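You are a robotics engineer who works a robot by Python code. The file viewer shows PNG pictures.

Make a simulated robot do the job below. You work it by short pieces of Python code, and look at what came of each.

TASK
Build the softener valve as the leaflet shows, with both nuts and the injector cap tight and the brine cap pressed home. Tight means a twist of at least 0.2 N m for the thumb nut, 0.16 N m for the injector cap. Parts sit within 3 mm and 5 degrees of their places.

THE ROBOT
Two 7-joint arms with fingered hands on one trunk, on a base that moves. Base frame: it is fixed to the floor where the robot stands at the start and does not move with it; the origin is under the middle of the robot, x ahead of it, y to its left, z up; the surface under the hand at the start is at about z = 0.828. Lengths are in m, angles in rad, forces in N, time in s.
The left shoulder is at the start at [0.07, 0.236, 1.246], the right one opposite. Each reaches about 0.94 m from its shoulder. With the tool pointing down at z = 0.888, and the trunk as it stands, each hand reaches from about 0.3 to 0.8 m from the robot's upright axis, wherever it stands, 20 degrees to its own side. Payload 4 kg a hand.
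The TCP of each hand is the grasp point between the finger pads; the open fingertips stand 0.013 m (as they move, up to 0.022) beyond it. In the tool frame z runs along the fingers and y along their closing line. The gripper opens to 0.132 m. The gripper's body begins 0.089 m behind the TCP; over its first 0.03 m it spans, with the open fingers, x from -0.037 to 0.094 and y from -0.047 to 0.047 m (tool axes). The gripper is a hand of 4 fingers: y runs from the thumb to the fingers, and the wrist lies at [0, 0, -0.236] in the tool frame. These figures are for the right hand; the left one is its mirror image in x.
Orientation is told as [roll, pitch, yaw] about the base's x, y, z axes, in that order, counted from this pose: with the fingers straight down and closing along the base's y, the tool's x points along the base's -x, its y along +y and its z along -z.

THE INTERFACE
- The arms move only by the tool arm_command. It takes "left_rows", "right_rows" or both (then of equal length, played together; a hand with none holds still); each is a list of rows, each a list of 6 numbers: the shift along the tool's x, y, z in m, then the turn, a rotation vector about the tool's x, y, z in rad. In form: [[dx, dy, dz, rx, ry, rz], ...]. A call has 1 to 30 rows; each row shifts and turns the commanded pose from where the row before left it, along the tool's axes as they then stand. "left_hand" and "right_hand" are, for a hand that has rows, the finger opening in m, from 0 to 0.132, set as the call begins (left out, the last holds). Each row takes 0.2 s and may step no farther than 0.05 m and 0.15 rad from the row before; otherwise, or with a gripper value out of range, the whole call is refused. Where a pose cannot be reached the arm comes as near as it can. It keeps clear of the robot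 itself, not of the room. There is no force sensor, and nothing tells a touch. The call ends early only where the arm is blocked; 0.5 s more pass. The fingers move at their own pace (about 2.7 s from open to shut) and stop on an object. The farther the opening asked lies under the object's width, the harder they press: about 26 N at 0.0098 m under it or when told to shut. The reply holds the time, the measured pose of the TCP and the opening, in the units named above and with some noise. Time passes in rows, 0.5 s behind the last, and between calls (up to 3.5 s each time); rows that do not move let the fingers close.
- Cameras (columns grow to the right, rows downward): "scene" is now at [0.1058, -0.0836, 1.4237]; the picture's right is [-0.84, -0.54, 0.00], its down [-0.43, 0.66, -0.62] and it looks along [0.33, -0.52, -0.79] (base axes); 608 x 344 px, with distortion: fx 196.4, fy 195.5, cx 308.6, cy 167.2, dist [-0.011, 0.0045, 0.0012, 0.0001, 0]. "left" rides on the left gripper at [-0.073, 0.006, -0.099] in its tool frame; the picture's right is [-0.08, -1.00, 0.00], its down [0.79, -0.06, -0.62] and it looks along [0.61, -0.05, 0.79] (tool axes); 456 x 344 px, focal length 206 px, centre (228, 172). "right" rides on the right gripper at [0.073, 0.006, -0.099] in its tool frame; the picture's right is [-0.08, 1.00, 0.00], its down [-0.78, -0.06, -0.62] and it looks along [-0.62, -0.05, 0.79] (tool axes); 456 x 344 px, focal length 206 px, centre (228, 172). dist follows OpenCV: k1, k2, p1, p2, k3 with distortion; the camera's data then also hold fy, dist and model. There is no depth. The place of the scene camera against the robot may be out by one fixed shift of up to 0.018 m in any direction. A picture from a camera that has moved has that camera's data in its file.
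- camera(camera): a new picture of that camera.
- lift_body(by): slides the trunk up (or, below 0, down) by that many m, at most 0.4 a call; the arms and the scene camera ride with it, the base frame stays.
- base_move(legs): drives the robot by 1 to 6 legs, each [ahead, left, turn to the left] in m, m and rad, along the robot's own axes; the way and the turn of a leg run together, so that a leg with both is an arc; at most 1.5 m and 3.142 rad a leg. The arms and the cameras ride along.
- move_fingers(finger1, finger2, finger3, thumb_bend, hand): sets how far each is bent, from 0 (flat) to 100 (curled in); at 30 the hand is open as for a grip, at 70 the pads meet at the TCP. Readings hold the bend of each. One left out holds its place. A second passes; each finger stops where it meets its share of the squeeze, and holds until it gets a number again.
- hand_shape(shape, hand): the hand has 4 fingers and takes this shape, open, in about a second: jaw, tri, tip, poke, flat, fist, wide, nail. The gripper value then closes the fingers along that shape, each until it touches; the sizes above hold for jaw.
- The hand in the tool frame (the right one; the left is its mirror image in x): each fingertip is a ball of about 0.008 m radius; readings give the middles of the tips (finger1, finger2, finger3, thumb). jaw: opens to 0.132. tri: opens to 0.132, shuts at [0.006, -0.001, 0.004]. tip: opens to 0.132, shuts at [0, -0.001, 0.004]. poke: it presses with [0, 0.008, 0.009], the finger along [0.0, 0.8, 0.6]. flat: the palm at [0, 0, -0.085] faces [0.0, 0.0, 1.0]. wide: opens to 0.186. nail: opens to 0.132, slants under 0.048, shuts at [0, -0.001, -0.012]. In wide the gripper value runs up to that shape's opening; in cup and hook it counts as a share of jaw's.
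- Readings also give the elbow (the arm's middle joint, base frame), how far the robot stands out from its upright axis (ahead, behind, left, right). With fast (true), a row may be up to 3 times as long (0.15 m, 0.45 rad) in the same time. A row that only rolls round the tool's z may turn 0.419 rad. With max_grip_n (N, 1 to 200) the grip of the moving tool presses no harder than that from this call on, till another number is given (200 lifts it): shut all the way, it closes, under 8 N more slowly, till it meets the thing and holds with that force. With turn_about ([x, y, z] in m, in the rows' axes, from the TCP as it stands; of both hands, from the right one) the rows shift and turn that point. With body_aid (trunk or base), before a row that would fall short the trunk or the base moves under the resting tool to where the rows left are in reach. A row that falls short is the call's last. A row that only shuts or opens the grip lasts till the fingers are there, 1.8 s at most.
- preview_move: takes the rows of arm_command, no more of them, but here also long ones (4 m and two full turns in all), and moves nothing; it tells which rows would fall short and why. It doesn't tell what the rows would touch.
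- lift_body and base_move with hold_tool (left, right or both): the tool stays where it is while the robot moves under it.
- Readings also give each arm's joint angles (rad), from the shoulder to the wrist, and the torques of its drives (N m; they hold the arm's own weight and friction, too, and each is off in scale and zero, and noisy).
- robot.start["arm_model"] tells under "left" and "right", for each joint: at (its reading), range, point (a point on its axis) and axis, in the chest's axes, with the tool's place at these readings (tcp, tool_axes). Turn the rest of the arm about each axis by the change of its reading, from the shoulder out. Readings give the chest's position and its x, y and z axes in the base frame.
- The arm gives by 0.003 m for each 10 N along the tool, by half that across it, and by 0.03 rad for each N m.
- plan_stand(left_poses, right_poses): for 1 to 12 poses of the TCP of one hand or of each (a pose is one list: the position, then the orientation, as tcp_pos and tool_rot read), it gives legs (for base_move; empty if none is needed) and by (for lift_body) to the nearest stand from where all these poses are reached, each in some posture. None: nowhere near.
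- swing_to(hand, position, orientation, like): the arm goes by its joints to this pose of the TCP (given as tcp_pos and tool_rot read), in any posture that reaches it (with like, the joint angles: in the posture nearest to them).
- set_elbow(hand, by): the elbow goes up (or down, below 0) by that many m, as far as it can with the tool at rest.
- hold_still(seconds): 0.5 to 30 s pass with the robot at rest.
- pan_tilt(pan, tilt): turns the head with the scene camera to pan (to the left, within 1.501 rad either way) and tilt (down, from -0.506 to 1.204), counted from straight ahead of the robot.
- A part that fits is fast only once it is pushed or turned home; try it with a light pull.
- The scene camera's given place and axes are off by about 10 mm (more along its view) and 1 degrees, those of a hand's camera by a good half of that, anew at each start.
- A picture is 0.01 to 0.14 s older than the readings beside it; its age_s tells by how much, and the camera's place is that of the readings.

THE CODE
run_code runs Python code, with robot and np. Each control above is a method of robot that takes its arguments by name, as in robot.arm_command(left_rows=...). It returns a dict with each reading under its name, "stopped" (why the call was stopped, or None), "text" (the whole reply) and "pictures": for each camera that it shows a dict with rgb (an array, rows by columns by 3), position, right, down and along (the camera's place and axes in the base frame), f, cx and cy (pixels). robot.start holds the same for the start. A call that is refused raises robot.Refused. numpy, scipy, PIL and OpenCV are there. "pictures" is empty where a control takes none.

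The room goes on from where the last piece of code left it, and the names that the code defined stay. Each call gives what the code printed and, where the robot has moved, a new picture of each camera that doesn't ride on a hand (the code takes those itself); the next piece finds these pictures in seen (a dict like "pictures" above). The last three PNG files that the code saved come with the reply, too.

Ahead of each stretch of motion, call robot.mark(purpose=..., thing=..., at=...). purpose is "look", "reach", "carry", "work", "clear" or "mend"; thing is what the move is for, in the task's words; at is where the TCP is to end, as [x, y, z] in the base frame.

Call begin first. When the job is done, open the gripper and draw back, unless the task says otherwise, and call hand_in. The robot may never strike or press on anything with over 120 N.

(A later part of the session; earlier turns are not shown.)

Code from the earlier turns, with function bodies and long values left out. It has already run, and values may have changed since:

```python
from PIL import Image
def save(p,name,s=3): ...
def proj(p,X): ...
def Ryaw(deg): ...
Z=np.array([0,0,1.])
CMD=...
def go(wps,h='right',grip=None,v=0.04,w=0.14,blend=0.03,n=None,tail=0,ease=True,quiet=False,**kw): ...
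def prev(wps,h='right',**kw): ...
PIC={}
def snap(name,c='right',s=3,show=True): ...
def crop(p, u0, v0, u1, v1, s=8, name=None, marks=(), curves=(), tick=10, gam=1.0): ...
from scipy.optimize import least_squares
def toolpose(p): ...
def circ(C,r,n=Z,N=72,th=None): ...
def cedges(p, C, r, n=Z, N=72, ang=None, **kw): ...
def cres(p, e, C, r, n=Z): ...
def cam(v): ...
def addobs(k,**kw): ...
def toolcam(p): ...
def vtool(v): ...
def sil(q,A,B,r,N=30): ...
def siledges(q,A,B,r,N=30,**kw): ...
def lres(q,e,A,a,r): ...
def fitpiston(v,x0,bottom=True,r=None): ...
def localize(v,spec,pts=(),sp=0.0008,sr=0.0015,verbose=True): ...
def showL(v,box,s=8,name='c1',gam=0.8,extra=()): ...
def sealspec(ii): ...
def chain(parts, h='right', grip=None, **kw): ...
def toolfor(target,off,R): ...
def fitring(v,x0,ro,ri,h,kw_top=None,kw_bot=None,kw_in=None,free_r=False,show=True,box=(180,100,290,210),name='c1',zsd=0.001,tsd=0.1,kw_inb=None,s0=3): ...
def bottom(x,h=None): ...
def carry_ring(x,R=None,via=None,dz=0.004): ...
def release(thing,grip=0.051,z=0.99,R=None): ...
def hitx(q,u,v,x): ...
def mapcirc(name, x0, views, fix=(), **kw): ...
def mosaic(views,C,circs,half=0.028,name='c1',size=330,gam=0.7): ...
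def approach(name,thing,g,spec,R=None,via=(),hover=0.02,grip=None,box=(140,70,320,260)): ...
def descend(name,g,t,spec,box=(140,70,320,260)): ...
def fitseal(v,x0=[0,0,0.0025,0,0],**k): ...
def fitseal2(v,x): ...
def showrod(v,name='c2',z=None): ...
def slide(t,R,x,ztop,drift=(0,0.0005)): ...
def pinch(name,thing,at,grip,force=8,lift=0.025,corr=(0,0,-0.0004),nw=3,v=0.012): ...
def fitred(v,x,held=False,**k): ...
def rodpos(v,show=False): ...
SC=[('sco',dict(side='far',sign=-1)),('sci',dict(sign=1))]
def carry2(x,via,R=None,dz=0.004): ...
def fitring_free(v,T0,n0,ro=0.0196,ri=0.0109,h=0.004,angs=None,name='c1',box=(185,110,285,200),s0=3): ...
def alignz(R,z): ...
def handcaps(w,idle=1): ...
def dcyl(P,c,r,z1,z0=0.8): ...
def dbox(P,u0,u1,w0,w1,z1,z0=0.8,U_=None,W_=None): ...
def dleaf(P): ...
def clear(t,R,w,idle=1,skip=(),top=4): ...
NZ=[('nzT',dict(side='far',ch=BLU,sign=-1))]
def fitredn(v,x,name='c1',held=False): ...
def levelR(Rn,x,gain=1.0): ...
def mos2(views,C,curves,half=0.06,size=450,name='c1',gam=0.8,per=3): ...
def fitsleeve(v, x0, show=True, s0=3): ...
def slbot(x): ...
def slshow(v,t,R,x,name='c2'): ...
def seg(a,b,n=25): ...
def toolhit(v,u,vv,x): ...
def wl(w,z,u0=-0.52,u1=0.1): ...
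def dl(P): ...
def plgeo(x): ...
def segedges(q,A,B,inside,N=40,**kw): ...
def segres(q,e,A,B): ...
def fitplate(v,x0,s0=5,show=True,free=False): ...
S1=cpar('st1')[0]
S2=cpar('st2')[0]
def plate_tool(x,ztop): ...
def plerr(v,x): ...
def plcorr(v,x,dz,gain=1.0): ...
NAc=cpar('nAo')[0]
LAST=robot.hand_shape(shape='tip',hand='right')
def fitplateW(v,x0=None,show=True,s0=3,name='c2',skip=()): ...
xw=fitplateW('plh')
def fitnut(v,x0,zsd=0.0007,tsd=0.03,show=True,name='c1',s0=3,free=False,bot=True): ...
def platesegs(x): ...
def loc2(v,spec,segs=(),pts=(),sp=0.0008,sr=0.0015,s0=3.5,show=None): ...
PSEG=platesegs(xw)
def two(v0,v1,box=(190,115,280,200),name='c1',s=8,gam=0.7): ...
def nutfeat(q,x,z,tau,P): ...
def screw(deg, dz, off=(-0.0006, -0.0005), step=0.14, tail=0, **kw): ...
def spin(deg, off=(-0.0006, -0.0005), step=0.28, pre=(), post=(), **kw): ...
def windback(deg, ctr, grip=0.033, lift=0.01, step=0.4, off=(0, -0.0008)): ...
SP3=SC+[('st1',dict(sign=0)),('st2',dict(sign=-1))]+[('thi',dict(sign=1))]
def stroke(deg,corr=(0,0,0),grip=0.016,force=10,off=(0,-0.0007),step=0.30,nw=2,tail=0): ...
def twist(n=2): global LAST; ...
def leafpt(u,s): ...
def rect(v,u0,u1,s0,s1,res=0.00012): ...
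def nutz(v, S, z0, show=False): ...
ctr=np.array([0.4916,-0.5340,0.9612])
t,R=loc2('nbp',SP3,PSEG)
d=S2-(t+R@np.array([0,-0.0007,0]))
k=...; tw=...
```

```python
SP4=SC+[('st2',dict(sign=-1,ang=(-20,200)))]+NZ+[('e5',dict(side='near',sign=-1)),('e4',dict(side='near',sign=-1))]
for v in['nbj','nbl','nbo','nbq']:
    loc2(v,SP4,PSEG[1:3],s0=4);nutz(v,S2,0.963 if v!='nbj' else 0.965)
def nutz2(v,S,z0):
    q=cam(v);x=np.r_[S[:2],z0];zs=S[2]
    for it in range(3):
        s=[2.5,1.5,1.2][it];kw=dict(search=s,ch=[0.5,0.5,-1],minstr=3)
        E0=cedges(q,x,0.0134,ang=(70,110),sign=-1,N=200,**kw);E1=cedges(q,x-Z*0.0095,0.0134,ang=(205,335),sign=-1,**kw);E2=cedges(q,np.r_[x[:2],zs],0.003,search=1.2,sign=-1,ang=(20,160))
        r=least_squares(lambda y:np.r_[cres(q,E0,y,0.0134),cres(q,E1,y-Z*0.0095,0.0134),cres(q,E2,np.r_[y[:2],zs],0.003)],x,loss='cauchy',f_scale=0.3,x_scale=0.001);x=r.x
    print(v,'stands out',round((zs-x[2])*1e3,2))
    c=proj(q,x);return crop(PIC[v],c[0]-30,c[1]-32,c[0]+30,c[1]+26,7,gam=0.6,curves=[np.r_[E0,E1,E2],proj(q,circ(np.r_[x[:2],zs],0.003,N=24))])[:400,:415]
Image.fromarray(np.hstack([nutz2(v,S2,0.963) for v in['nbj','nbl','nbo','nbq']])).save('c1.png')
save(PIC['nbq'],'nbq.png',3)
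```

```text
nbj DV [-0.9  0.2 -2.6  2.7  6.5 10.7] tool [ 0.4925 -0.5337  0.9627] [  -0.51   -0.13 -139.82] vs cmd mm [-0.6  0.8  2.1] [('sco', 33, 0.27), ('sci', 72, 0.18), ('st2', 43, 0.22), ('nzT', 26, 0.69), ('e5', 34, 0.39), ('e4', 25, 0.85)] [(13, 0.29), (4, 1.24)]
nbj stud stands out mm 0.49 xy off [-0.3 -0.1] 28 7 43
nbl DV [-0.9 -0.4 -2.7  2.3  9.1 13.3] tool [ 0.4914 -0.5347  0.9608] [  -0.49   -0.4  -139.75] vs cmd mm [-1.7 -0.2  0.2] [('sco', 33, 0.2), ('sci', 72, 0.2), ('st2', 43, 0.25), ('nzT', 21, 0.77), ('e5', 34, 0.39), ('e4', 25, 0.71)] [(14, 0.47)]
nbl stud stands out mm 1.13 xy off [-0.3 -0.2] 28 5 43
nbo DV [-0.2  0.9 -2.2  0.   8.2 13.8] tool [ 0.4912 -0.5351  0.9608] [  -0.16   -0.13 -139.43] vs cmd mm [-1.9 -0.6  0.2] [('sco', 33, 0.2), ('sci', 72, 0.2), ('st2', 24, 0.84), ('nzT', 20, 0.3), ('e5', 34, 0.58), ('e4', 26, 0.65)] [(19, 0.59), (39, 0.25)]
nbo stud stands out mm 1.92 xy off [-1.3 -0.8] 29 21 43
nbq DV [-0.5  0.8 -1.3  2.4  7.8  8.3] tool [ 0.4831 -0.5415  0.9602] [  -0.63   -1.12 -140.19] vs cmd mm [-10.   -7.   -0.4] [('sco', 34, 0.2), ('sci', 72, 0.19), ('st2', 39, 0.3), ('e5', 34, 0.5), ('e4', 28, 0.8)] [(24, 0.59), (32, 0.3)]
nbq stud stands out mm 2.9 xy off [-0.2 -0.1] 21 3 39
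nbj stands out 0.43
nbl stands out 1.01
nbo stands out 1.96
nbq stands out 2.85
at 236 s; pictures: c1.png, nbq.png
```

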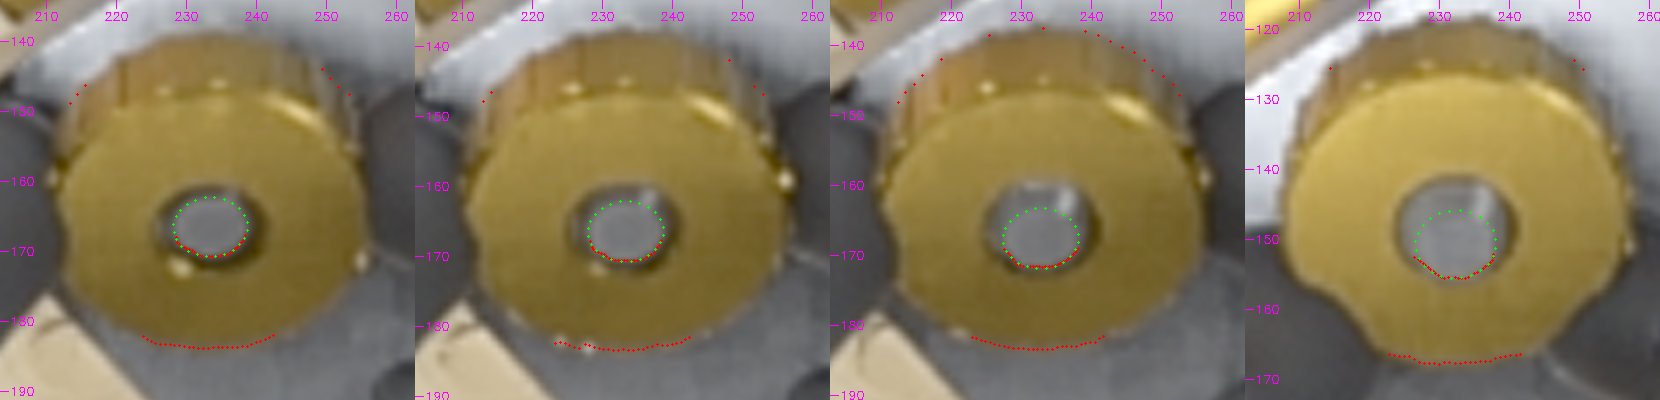

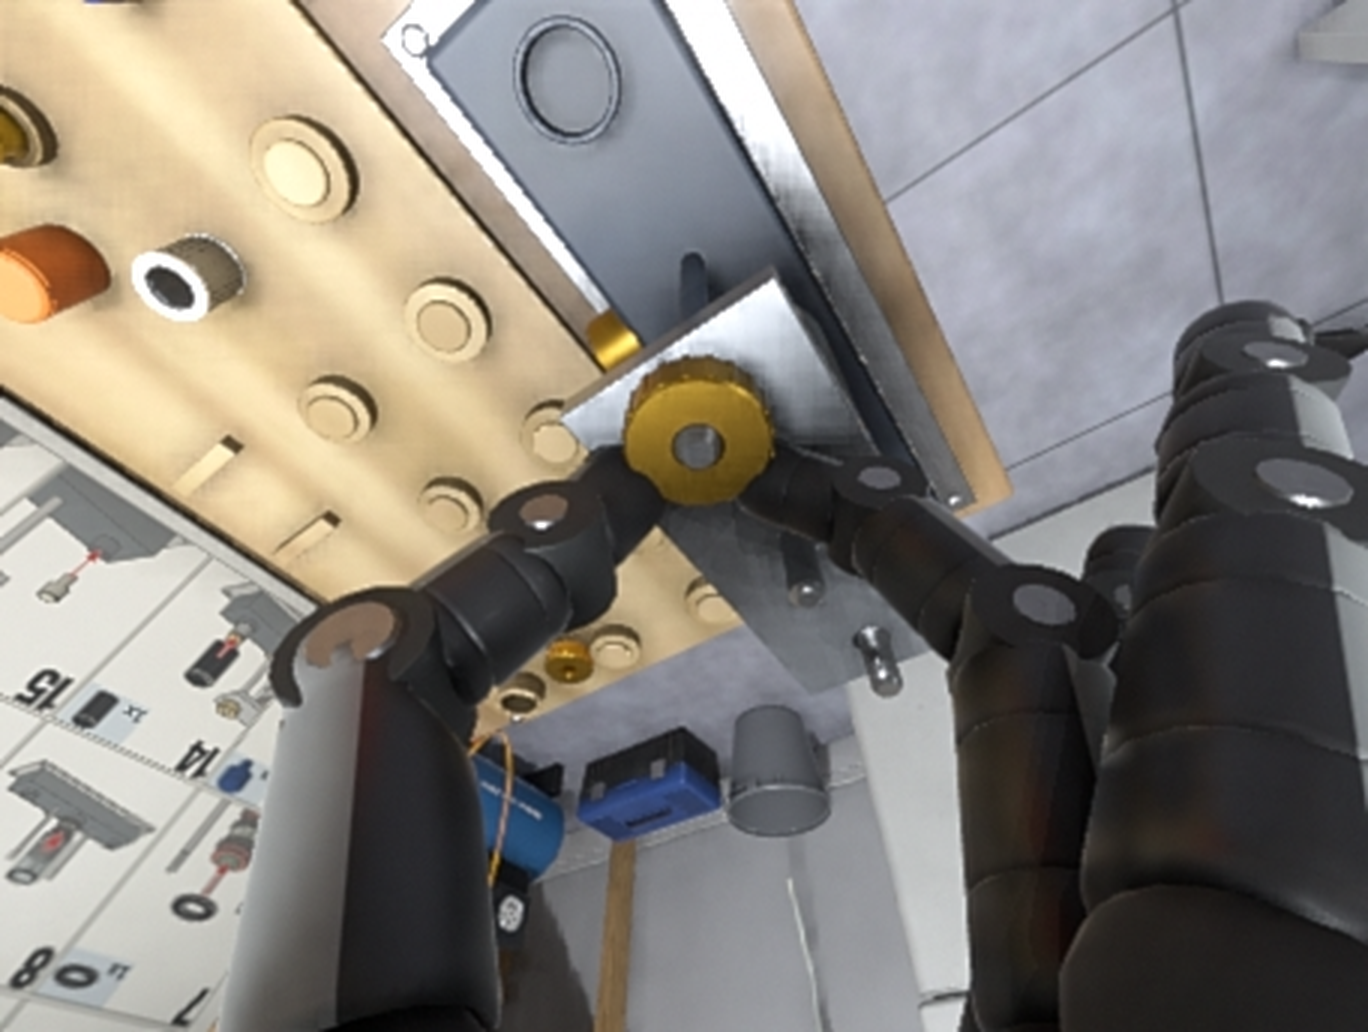

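```python
robot.mark(purpose='mend',thing='thumb nut',at=[float(S2[0]),float(S2[1]),0.962])
chain([('wait',2)],grip=0.034)
ctr=np.array([0.4924,-0.5345,0.9607])
windback(272,ctr,grip=0.034)
snap('nbr',show=False)
t,R=loc2('nbr',SP3,PSEG);print('stud in tool',np.round(R.T@(S2-t)*1e3,1))
nutz('nbr',S2,0.962)
xw2=fitplateW('nbr',xw)
two('nbp','nbr',box=(190,120,280,195),s=9,gam=0.6)
```

```text
t 237.6 stop None tcp [ 0.4928 -0.534   0.9636] rpy [   0.     0.2 -139.7] err mm [-0.3  0.5  3. ] rot err [ 0.11 -0.13  0.26] w 0.0338
   q [-0.792, 2.03, 0.552, 1.55, -1.278, 0.319, 2.758] tau [13.62, 9.67, 7.56, -2.47, -0.22, -0.11, -0.06] elbow [0.2072, -0.5395, 1.3453] bend [4.0, 60.0, 1.0, 59.0]
t 241.3 stop None tcp [ 0.4904 -0.5359  0.9638] rpy [ -0.4  -0.3 132.1] err mm [-2.  -1.4  3.1] rot err [ 0.48 -0.11  0.07] w 0.0362
   q [-0.597, 2.349, -0.047, 1.649, -0.717, 0.564, -1.73] tau [13.99, 11.79, 5.49, -4.55, -0.03, -0.01, -0.11] elbow [0.2369, -0.4842, 1.4339] bend [2.0, 60.0, 1.0, 59.0]
nbr DV [ 0.8  1.8  1.7 -2.6  0.8  2.7] tool [ 0.4925 -0.5331  0.9638] [ -0.26  -0.26 132.35] vs cmd mm [0.1 1.4 3.1] [('sco', 34, 0.15), ('sci', 72, 0.29), ('st1', 47, 0.59), ('st2', 66, 0.19), ('thi', 72, 0.11)] [(34, 0.48), (37, 0.14), (6, 0.95), (40, 0.4)]
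stud in tool [ 0.5 -0.7 -1.3]
nbr stud stands out mm 3.18 xy off [-0.  -0.1] 29 8 43
nbr plate [ 0.4782 -0.573   0.9467] tilt about U,W,z deg [ 0.46  0.16 -0.51] [33, 38, 30, 40] 0.2
at 241 s; pictures: scene, c2.png, c1.png
```

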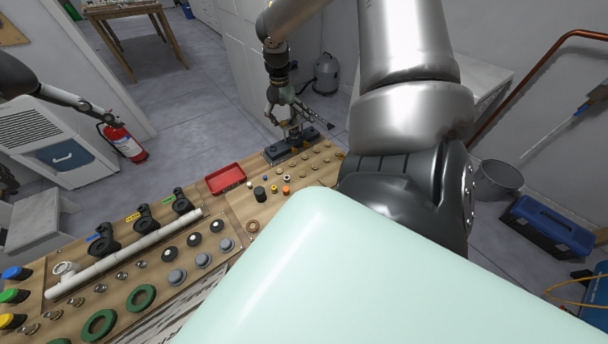

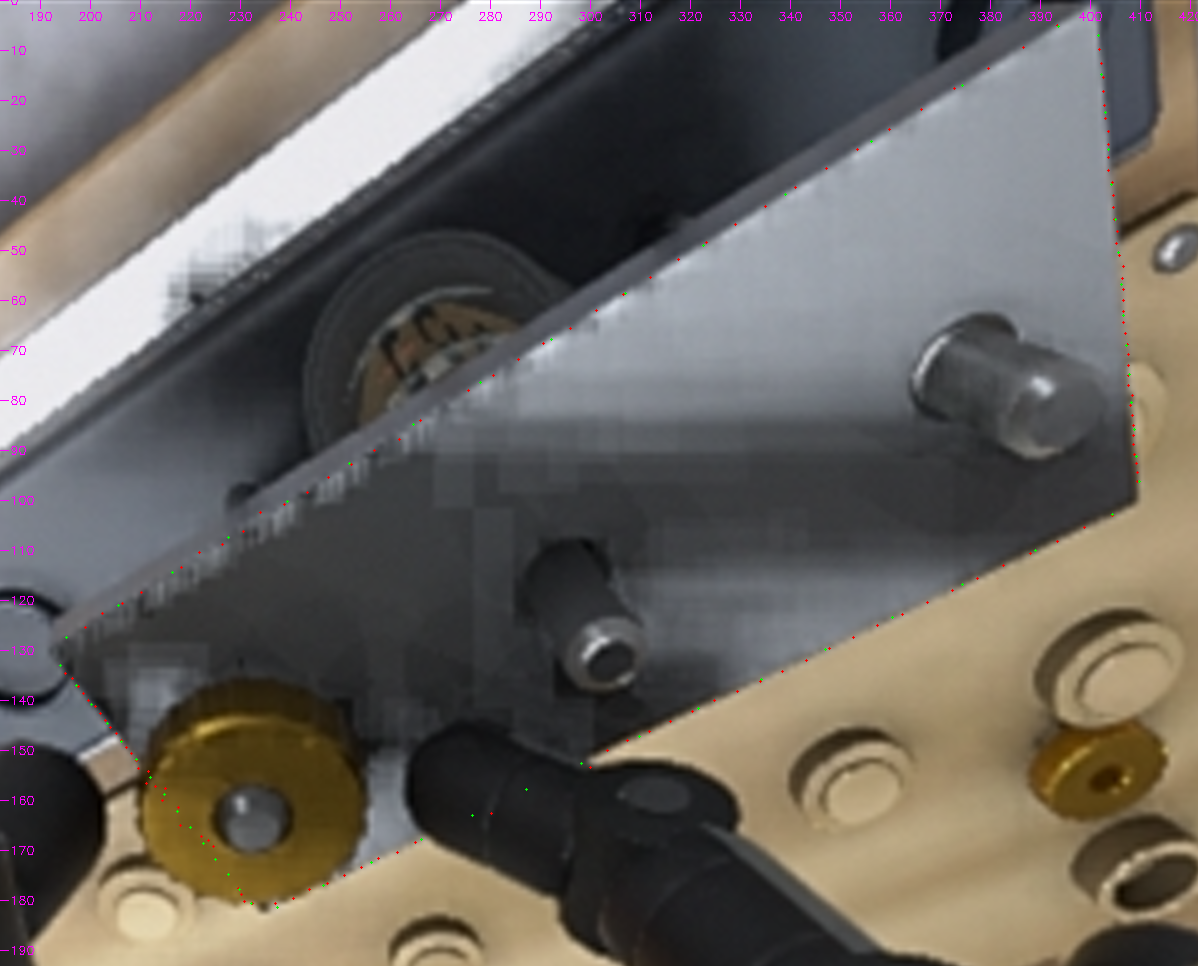

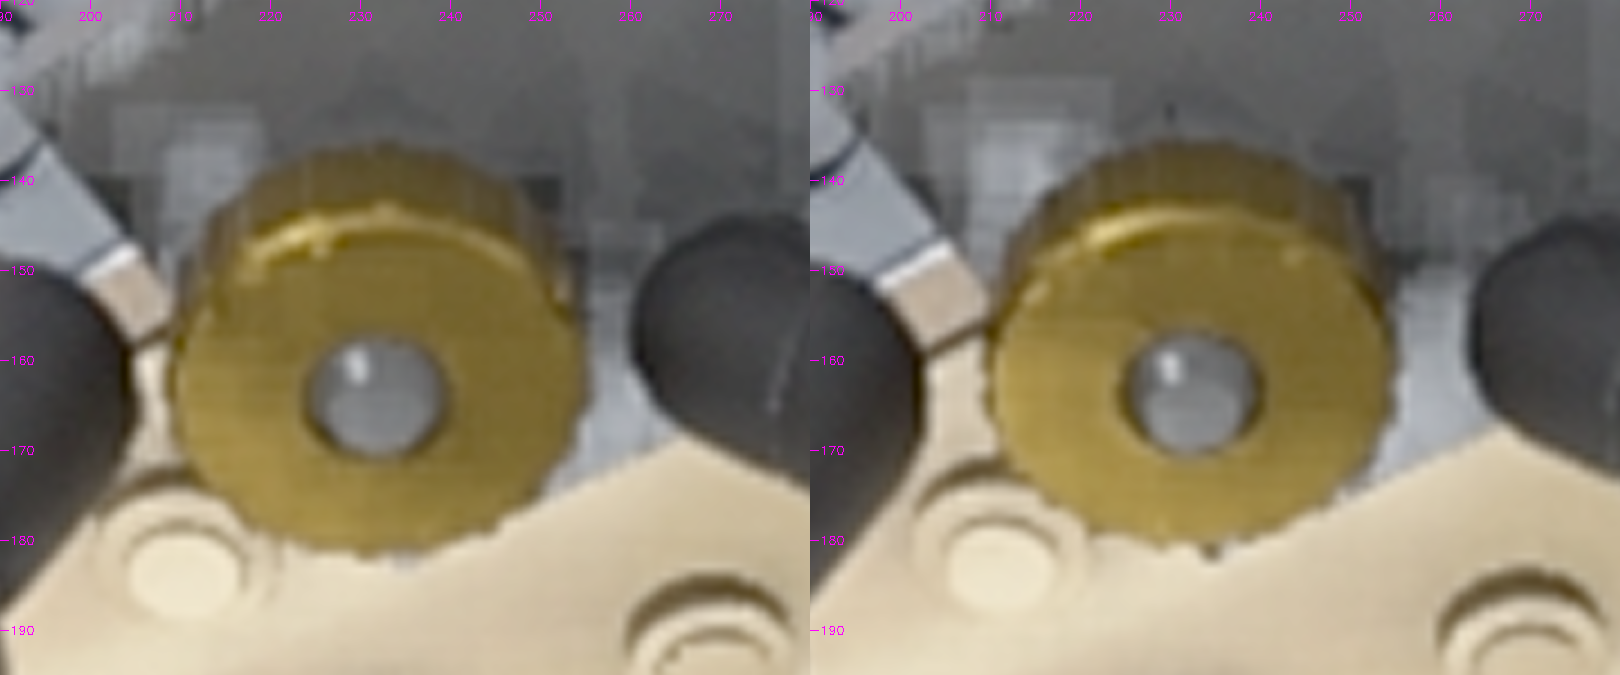

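```python
robot.mark(purpose='work',thing='thumb nut',at=[float(S2[0]),float(S2[1]),0.962])
d=S2-(t+R@np.array([0,-0.0007,0]));print(d)
stroke(16,corr=[d[0],d[1],-0.0008],grip=0.019,force=14,step=0.10,nw=3)
print('twist',LAST['right_joint torques'][6]+0.109,LAST['right_fingertips'])
snap('nbs',show=False)
two('nbr','nbs',box=(190,120,280,195),s=9,gam=0.6)
```

```text
[ 0.0003 -0.0004  0.0013]
t 244.2 stop None tcp [ 0.4918 -0.5345  0.9623] rpy [ -0.3  -0.2 116.4] err mm [-0.8  0.2  2.4] rot err [ 0.28 -0.18  0.37] w 0.0244
   q [-0.604, 2.316, 0.0, 1.644, -0.777, 0.541, -1.484] tau [12.99, 10.08, 4.72, -4.74, -0.52, -0.04, 0.06] elbow [0.2297, -0.4892, 1.4201] bend [27.0, 64.0, 26.0, 63.0]
twist 0.16899999999999998 [[0.0231, 0.0766, 0.0038], [0.0, 0.0189, 0.0033], [-0.0233, 0.0784, 0.0036], [-0.0003, -0.0195, 0.0035]]
at 244 s; pictures: scene, c1.png
```

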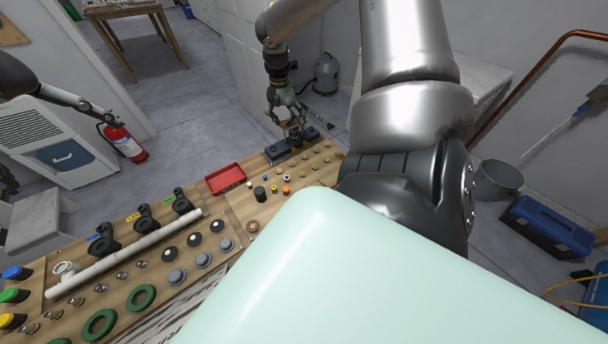

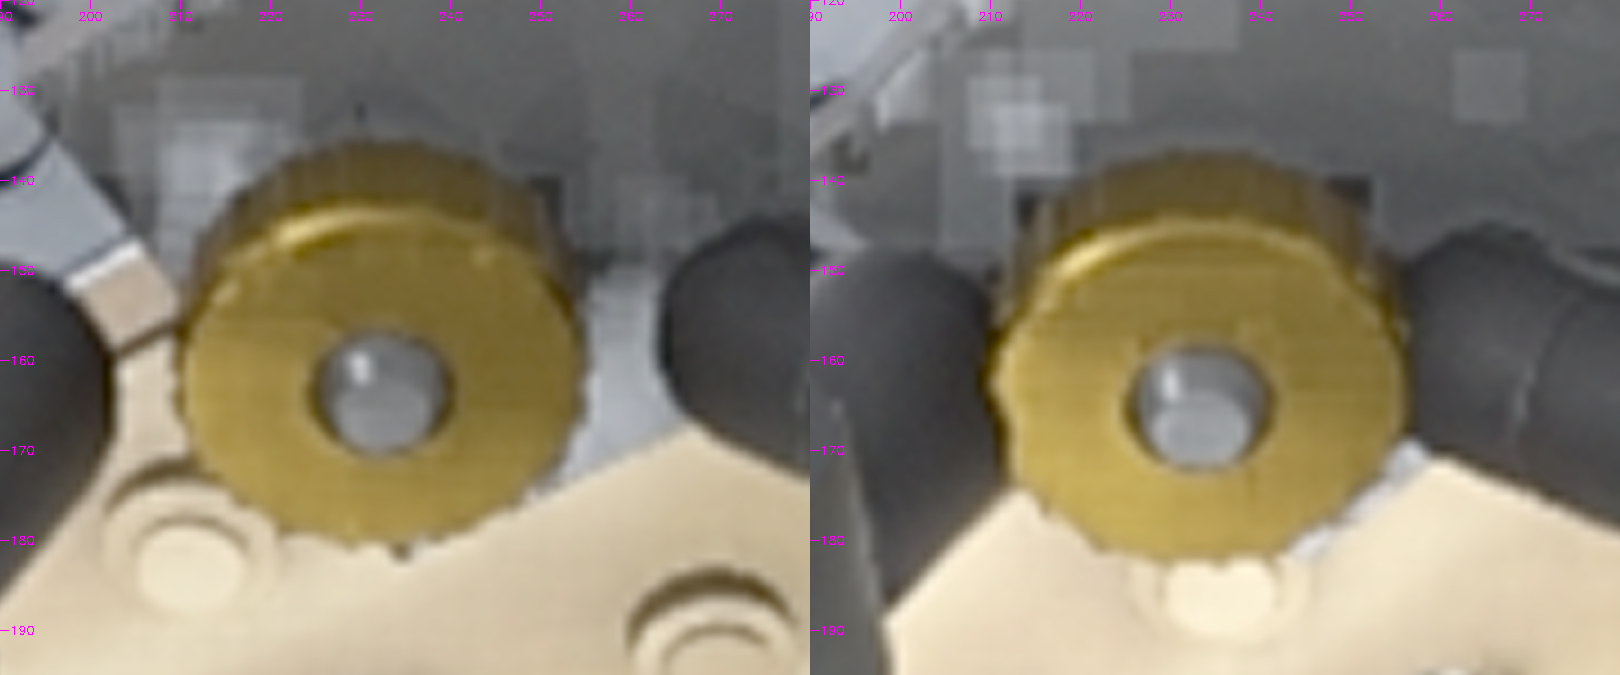

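```python
spin(14,off=(0,-0.0007),step=0.09)
snap('nbt',show=False)
twist(2);print(LAST['right_fingertips'])
two('nbs','nbt',box=(200,125,265,190),s=13,gam=0.6)
```

```text
t 245.5 stop None tcp [ 0.4911 -0.5301  0.9626] rpy [ -0.1  -0.5 102.8] err mm [-1.5  4.5  2.7] rot err [0.52 0.05 0.85] w 0.0233
   q [-0.611, 2.288, 0.044, 1.641, -0.826, 0.529, -1.265] tau [14.08, 10.81, 2.6, -10.1, -1.47, -2.6, 0.19] elbow [0.2244, -0.4962, 1.4149] bend [27.0, 65.0, 26.0, 63.0]
twist [0.3  0.28 0.33] mean 0.302
[[0.0231, 0.0766, 0.0038], [0.0008, 0.0179, 0.0044], [-0.0233, 0.0784, 0.0036], [-0.0003, -0.0195, 0.0035]]
at 246 s; pictures: scene, c1.png
```

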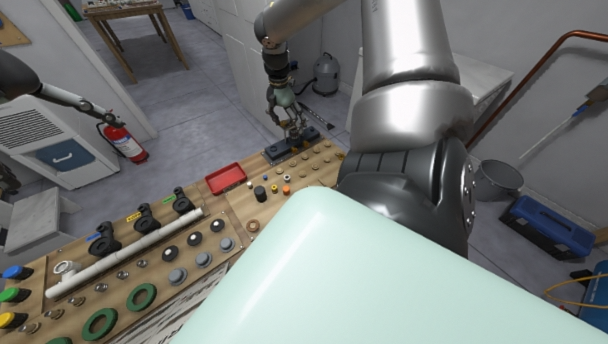

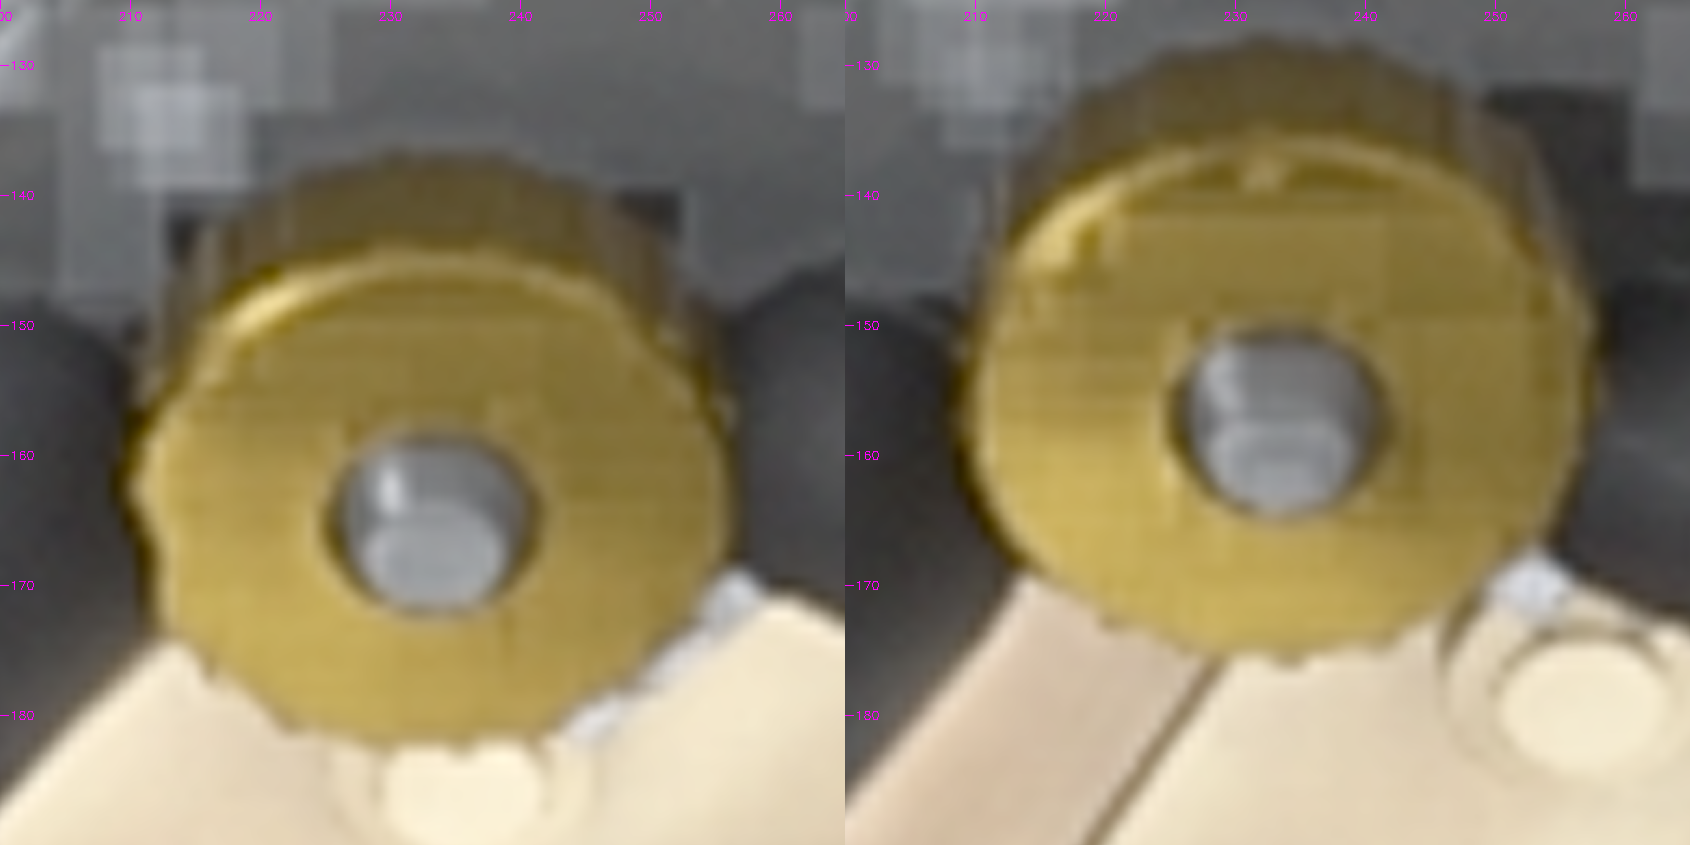

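```python
c=CMD['right'][0].copy();Rc=CMD['right'][1];Y140=Ryaw(140);gA=np.r_[NAc[:2],0.8425]
robot.mark(purpose='clear',thing='thumb nut',at=[float(c[0]),float(c[1]),0.99])
chain([('wait',2),([(np.r_[c[:2],0.988],Rc)],dict(v=0.02,ease=False))],grip=0.040)
robot.mark(purpose='reach',thing='second thumb nut',at=[float(v) for v in gA])
snap('nbu',show=False)
go([(np.array([0.41,-0.555,0.99]),Ryaw(115)),(gA+[0.004,0,0.075],Y140),(gA+[0,0,0.022],Y140)],v=0.04)
snap('naa',show=False);t,R=toolpose(PIC['naa']);print(t,LAST['right_fingertips'])
xa=fitnut('naa',np.r_[R.T@(NAc-t),0,0],zsd=0.0003,tsd=0.02,s0=4)
save(PIC['naa'],'naa.png',3)
```

```text
t 248.4 stop None tcp [ 0.4924 -0.5342  0.9923] rpy [  0.   -0.3 101.9] err mm [-0.2  0.4  4.3] rot err [ 0.28  0.06 -0.07] w 0.0406
   q [-0.548, 2.313, 0.026, 1.635, -0.869, 0.576, -1.272] tau [13.87, 12.36, 6.23, -5.44, -0.01, 0.16, -0.11] elbow [0.2169, -0.4893, 1.4304] bend [4.0, 57.0, 0.0, 58.0]
t 250.8 stop None tcp [ 0.2703 -0.6099  0.866 ] rpy [ -0.1  -0.5 140.1] err mm [-2.7 -0.8  1.5] rot err [0.38 0.28 0.09] w 0.0403
   q [0.005, 2.093, -0.876, 1.941, -0.611, 0.229, -2.206] tau [4.52, 17.19, 6.06, -3.61, -0.14, 0.08, -0.12] elbow [0.0901, -0.5523, 1.3959] bend [5.0, 58.0, 0.0, 58.0]
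[ 0.2714 -0.6089  0.8669] [[0.0221, 0.0978, -0.0083], [0.0002, 0.0276, 0.0063], [-0.0223, 0.1034, -0.0115], [0.0001, -0.0298, 0.0042]]
naa nut top [ 1.11  0.09 26.44] tilt deg [ 5.1 -0.5] ro,ri,h [13.47  5.24  9.31] n [34, 20, 67, 2] med 0.2
at 251 s; pictures: scene, c1.png, naa.png
```

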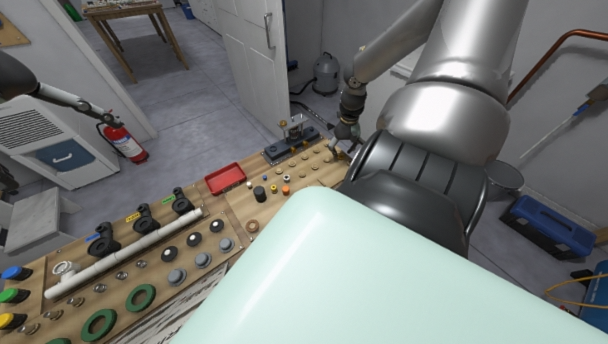

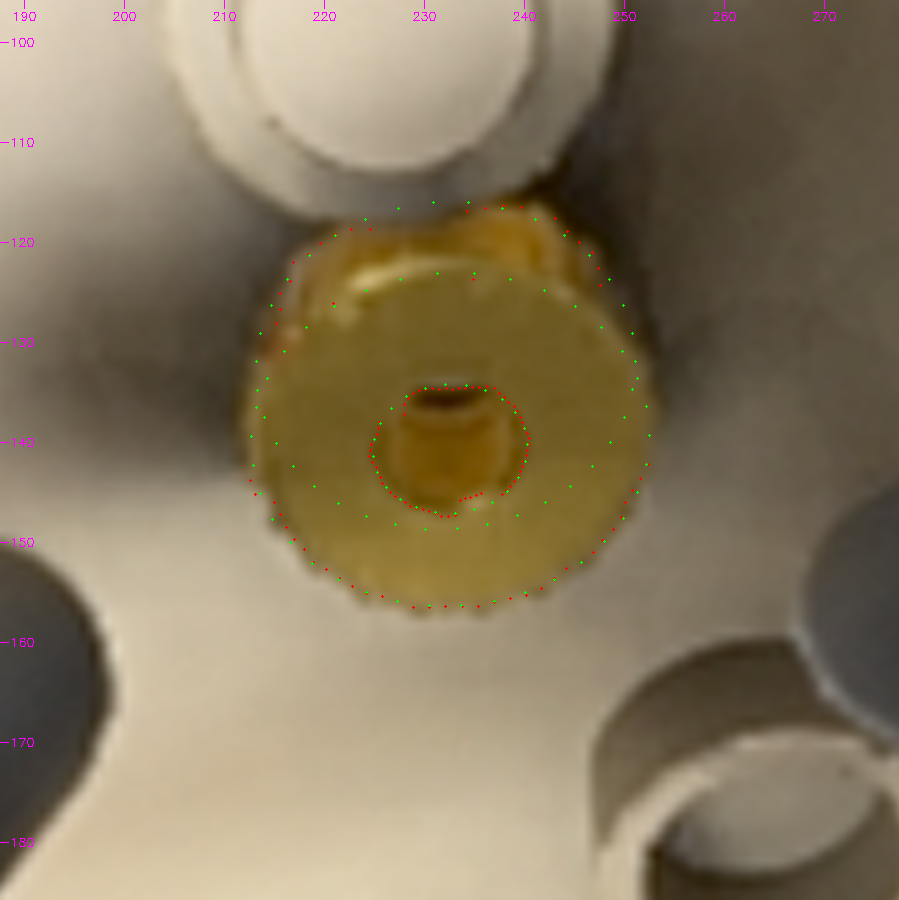

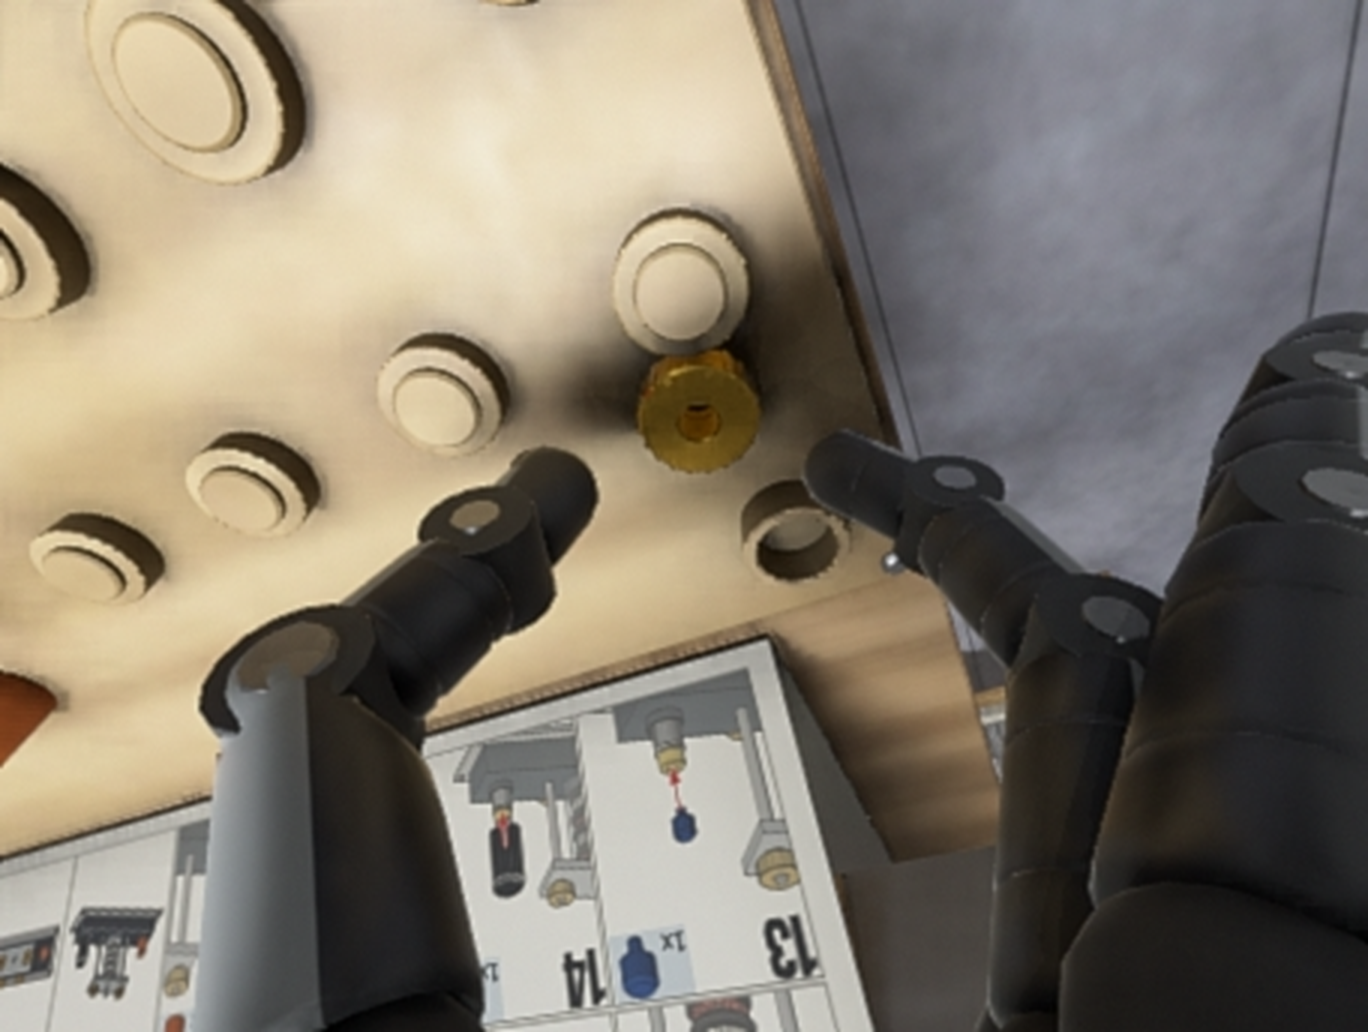

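```python
xa=fitnut('naa',np.r_[0.0013,0,0.026,0,0],zsd=0.0002,tsd=0.001,bot=False,show=False)
Rc=CMD['right'][1];c=CMD['right'][0]+Rc@(xa[:3]-np.array([0,-0.0010,0.0018]))
go([(np.r_[c[:2],c[2]+0.012],Rc),(c,Rc)],v=0.012,blend=0.004)
snap('nab',show=False);t,R=toolpose(PIC['nab']);print(t)
xa=fitnut('nab',np.r_[0,-0.001,t[2]-0.8408,0,0],zsd=0.0003,tsd=0.001,bot=False)
two('nbb','nab',box=(190,120,280,195),s=9,gam=0.6,name='c2')
```

```text
naa nut top [ 1.39  0.12 26.  ] tilt deg [ 0. -0.] ro,ri,h [12.86  5.13  9.3 ] n [33, 0, 62, 3] med 0.12
t 252.2 stop None tcp [ 0.2739 -0.6096  0.8429] rpy [ -0.1  -0.5 140.1] err mm [0.5 1.2 2.6] rot err [0.38 0.28 0.09] w 0.0403
   q [-0.031, 2.03, -0.855, 1.904, -0.613, 0.194, -2.218] tau [4.73, 18.29, 5.71, -2.23, -0.07, -0.07, -0.08] elbow [0.0941, -0.5573, 1.3801] bend [5.0, 58.0, 0.0, 58.0]
[ 0.2733 -0.6098  0.8431]
nab nut top [-1.49  0.64  2.28] tilt deg [ 0. -0.] ro,ri,h [13.05  5.21  9.3 ] n [34, 0, 63, 7] med 0.16
at 252 s; pictures: scene, c1.png, c2.png
```

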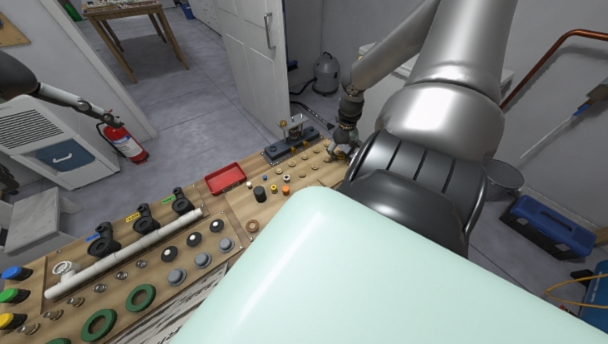

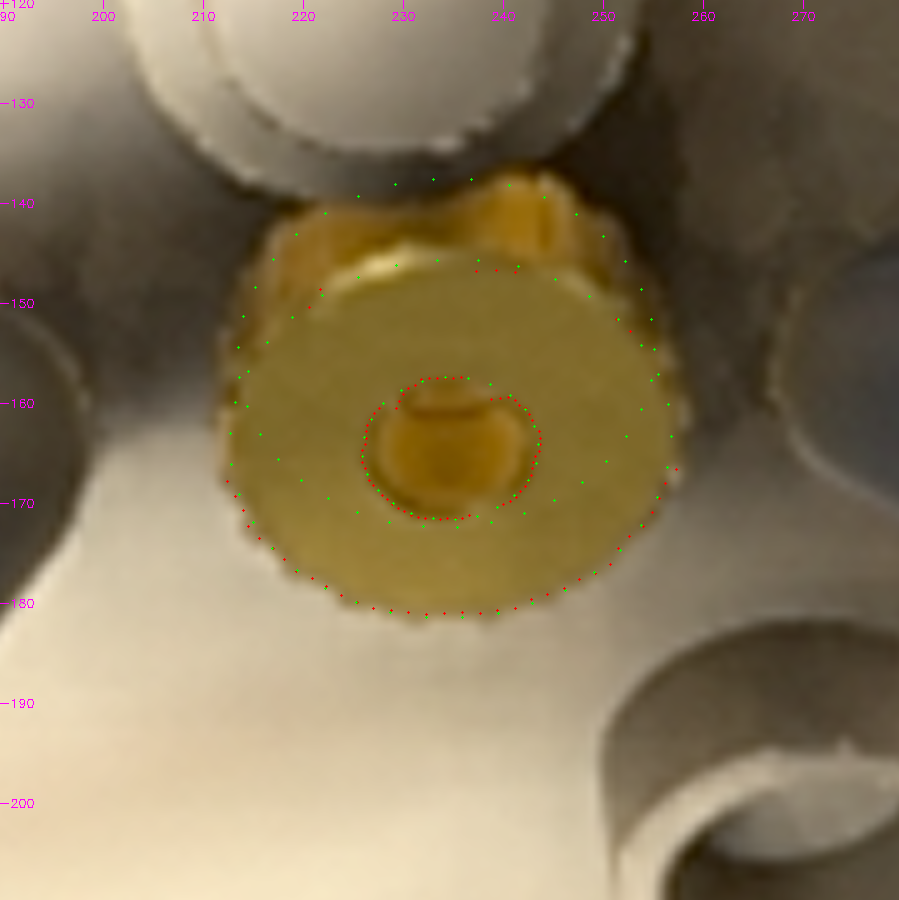

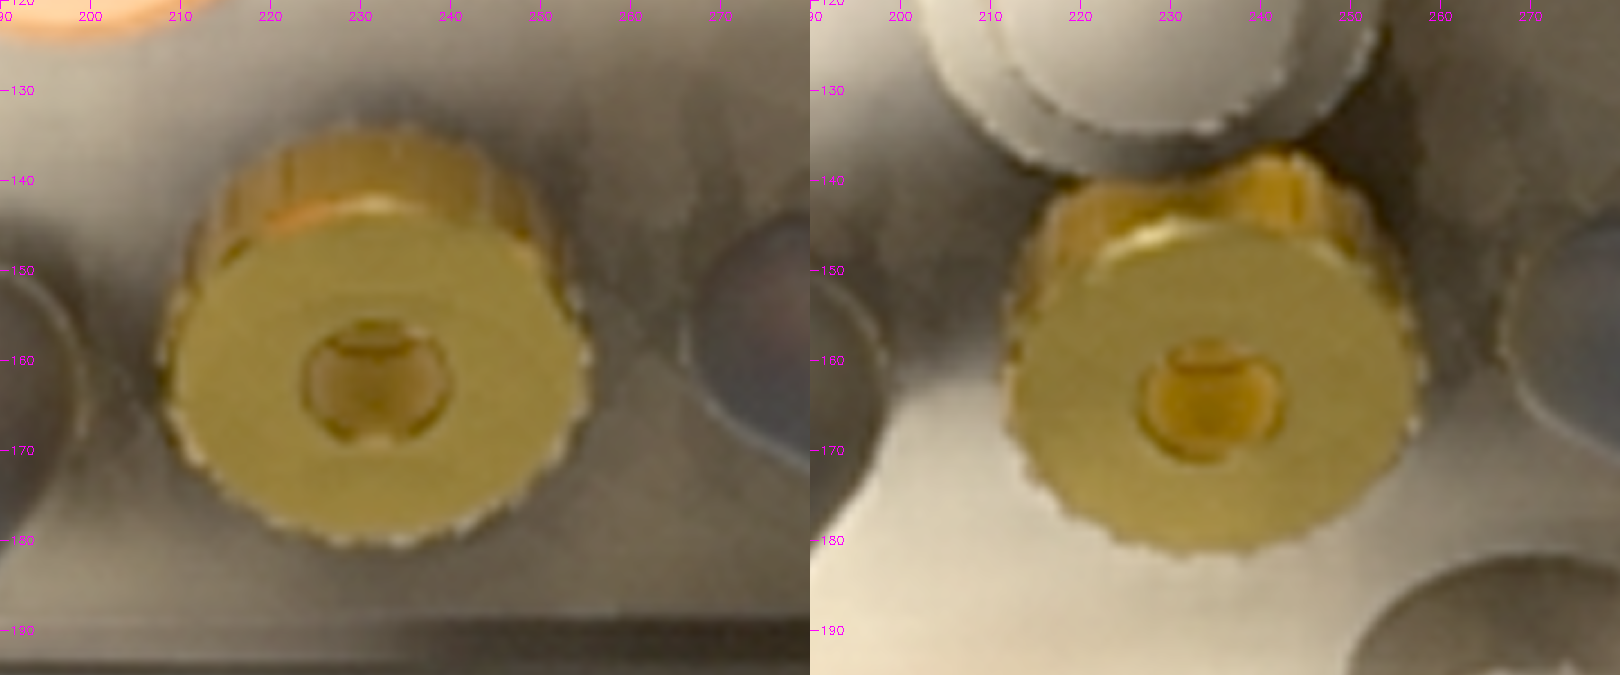

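```python
robot.mark(purpose='carry',thing='second thumb nut',at=[float(S1[0]),float(S1[1]),0.968])
c=CMD['right'][0]+Rc@np.array([-0.0015,0.0012,0.0008])
chain([([(c,Rc)],),('wait',3),([(c+Rc@np.array([-0.002,0,-0.004]),Rc),(c+Rc@np.array([-0.002,0,-0.03]),Rc)],dict(v=0.012,blend=0.003))],grip=0.018,max_grip_n=10)
snap('nac',show=False);print(LAST['right_fingertips'])
two('nbc','nac',box=(200,125,265,190),s=13,gam=0.6)
```

```text
t 254.2 stop None tcp [ 0.2682 -0.6095  0.8708] rpy [ -0.1  -0.5 140.1] err mm [-1.7 -0.   1.3] rot err [0.38 0.28 0.09] w 0.0239
   q [0.012, 2.11, -0.887, 1.953, -0.606, 0.234, -2.203] tau [5.19, 18.29, 5.26, -2.28, 0.07, 0.05, -0.11] elbow [0.0865, -0.5482, 1.4031] bend [19.0, 64.0, 20.0, 63.0]
[[0.0235, 0.0845, 0.0018], [0.0004, 0.0181, 0.0049], [-0.0229, 0.0845, 0.0011], [-0.0003, -0.0199, 0.0026]]
at 254 s; pictures: scene, c1.png
```

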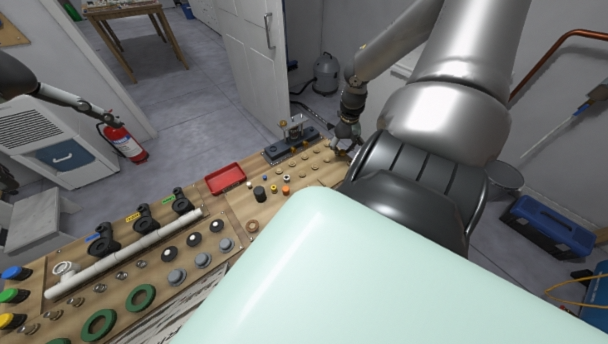

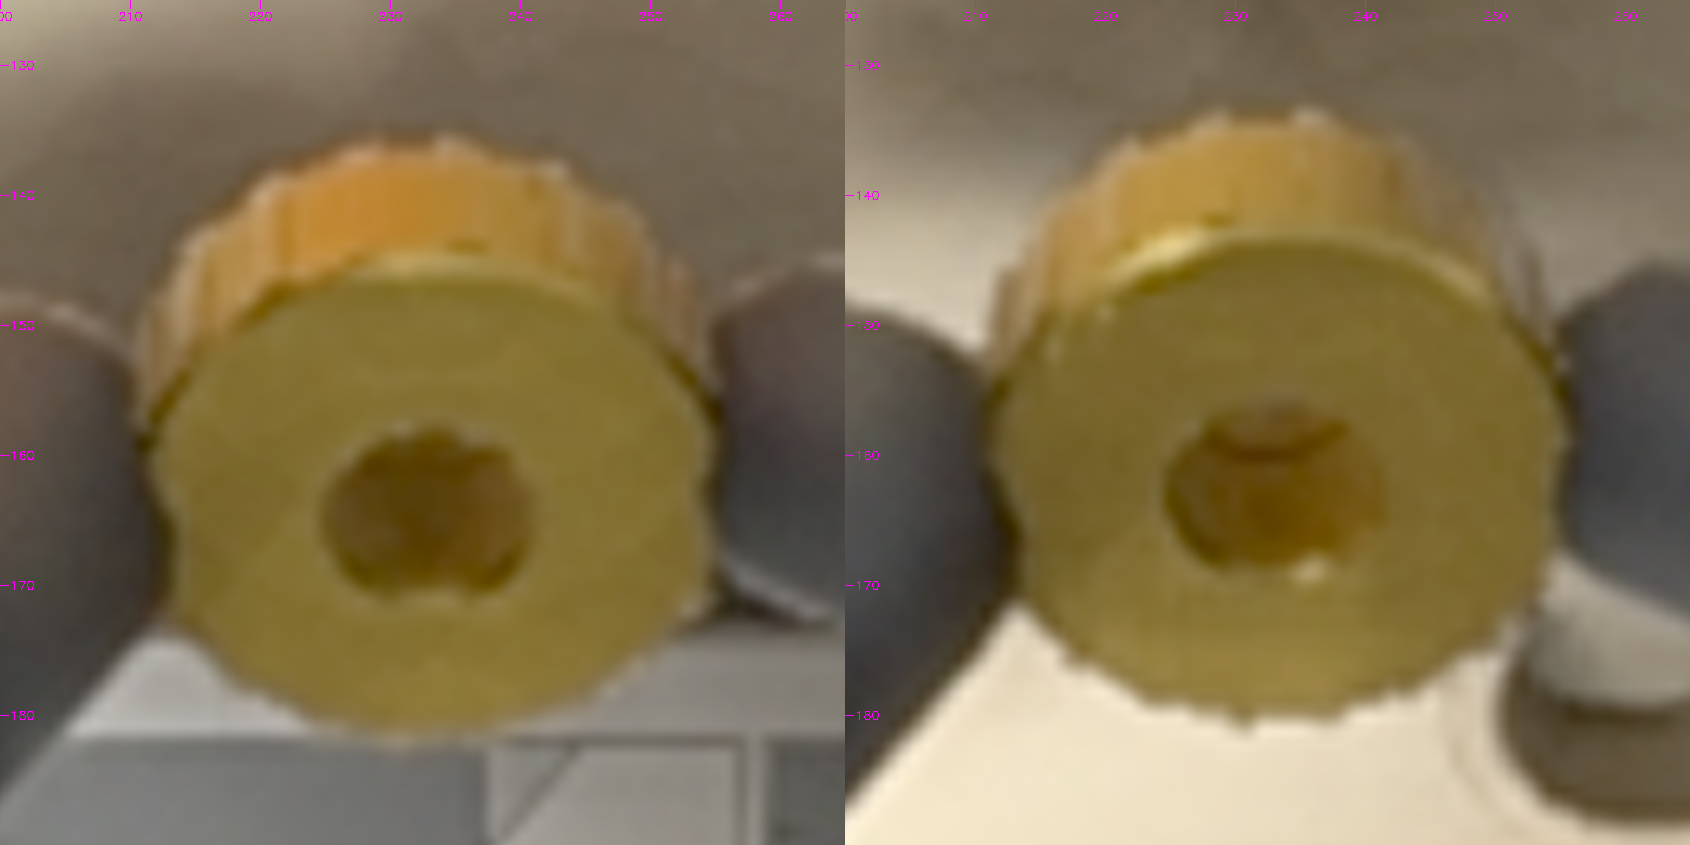

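```python
print([ (j.get('range')) for j in robot.start['arm_model']['right']['joints']] if 'joints' in robot.start['arm_model']['right'] else robot.start['arm_model']['right'].keys())
na_bot=np.array([0.0010,-0.0002,0.0146])
for yaw in (190,197,204):
    Y=Ryaw(yaw);tg=toolfor(S1+[0,0,0.006],na_bot,Y)
    prev([(np.array([0.30,-0.61,0.95]),Ryaw(150)),(np.array([0.40,-0.612,0.995]),Ryaw(yaw-10)),(np.r_[tg[:2],0.995],Y),(tg,Y)])
print(LAST['right joints allow a turn about the tool\'s z of'])
```

```text
dict_keys(['at', 'range', 'point', 'axis', 'slides', 'tcp', 'tool_axes'])
5 every row is in reach
right fingertips at the last pose, as now bent (base frame): [[0.502, -0.692, 0.985], [0.467, -0.631, 0.982], [0.456, -0.7, 0.986], [0.461, -0.594, 0.984]]
5 every row is in reach
right fingertips at the last pose, as now bent (base frame): [[0.511, -0.687, 0.985], [0.469, -0.631, 0.982], [0.467, -0.701, 0.986], [0.458, -0.595, 0.984]]
5 every row is in reach
right fingertips at the last pose, as now bent (base frame): [[0.52, -0.681, 0.985], [0.472, -0.63, 0.982], [0.478, -0.7, 0.986], [0.456, -0.596, 0.984]]
[5.411, -0.873]
at 254 s; pictures: scene
```

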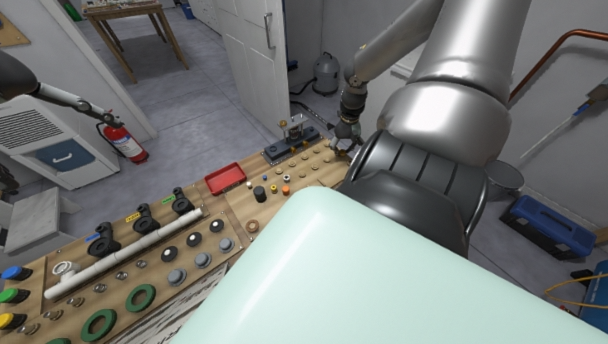

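```python
print(robot.start['arm_model']['right']['range'])
Y195=Ryaw(195);tg=toolfor(S1+[0,0,0.007],na_bot,Y195)-np.array([0.001,0.0005,0.0])
go([(np.array([0.30,-0.61,0.95]),Ryaw(152)),(np.array([0.40,-0.612,0.996]),Ryaw(182)),(np.r_[tg[:2],0.996],Y195),(tg,Y195)],v=0.04,blend=0.015)
snap('nad',show=False);print(LAST['right joints allow a turn about the tool\'s z of'])
two('nac','nad',box=(200,125,265,190),s=13,gam=0.6)
save(PIC['nad'],'nad.png',3)
```

```text
[[-1.15192, 2.96706], [-0.40143, 2.56563], [-2.56563, 2.56563], [0.03491, 2.51327], [-1.46608, 1.46608], [-2.00713, 2.00713], [-3.00197, 3.00197]]
t 256.5 stop None tcp [ 0.4608 -0.6144  0.9867] rpy [  -0.1    0.4 -164.9] err mm [-2.4 -0.7 -0.1] rot err [ 0.16 -0.37  0.1 ] w 0.0239
   q [-0.511, 2.393, -0.318, 1.559, -0.562, 0.7, -2.925] tau [13.69, 13.67, 4.11, -6.37, 0.02, -0.09, -0.09] elbow [0.2167, -0.4797, 1.449] bend [19.0, 64.0, 26.0, 63.0]
[6.283, -0.175]
at 256 s; pictures: scene, c1.png, nad.png
```

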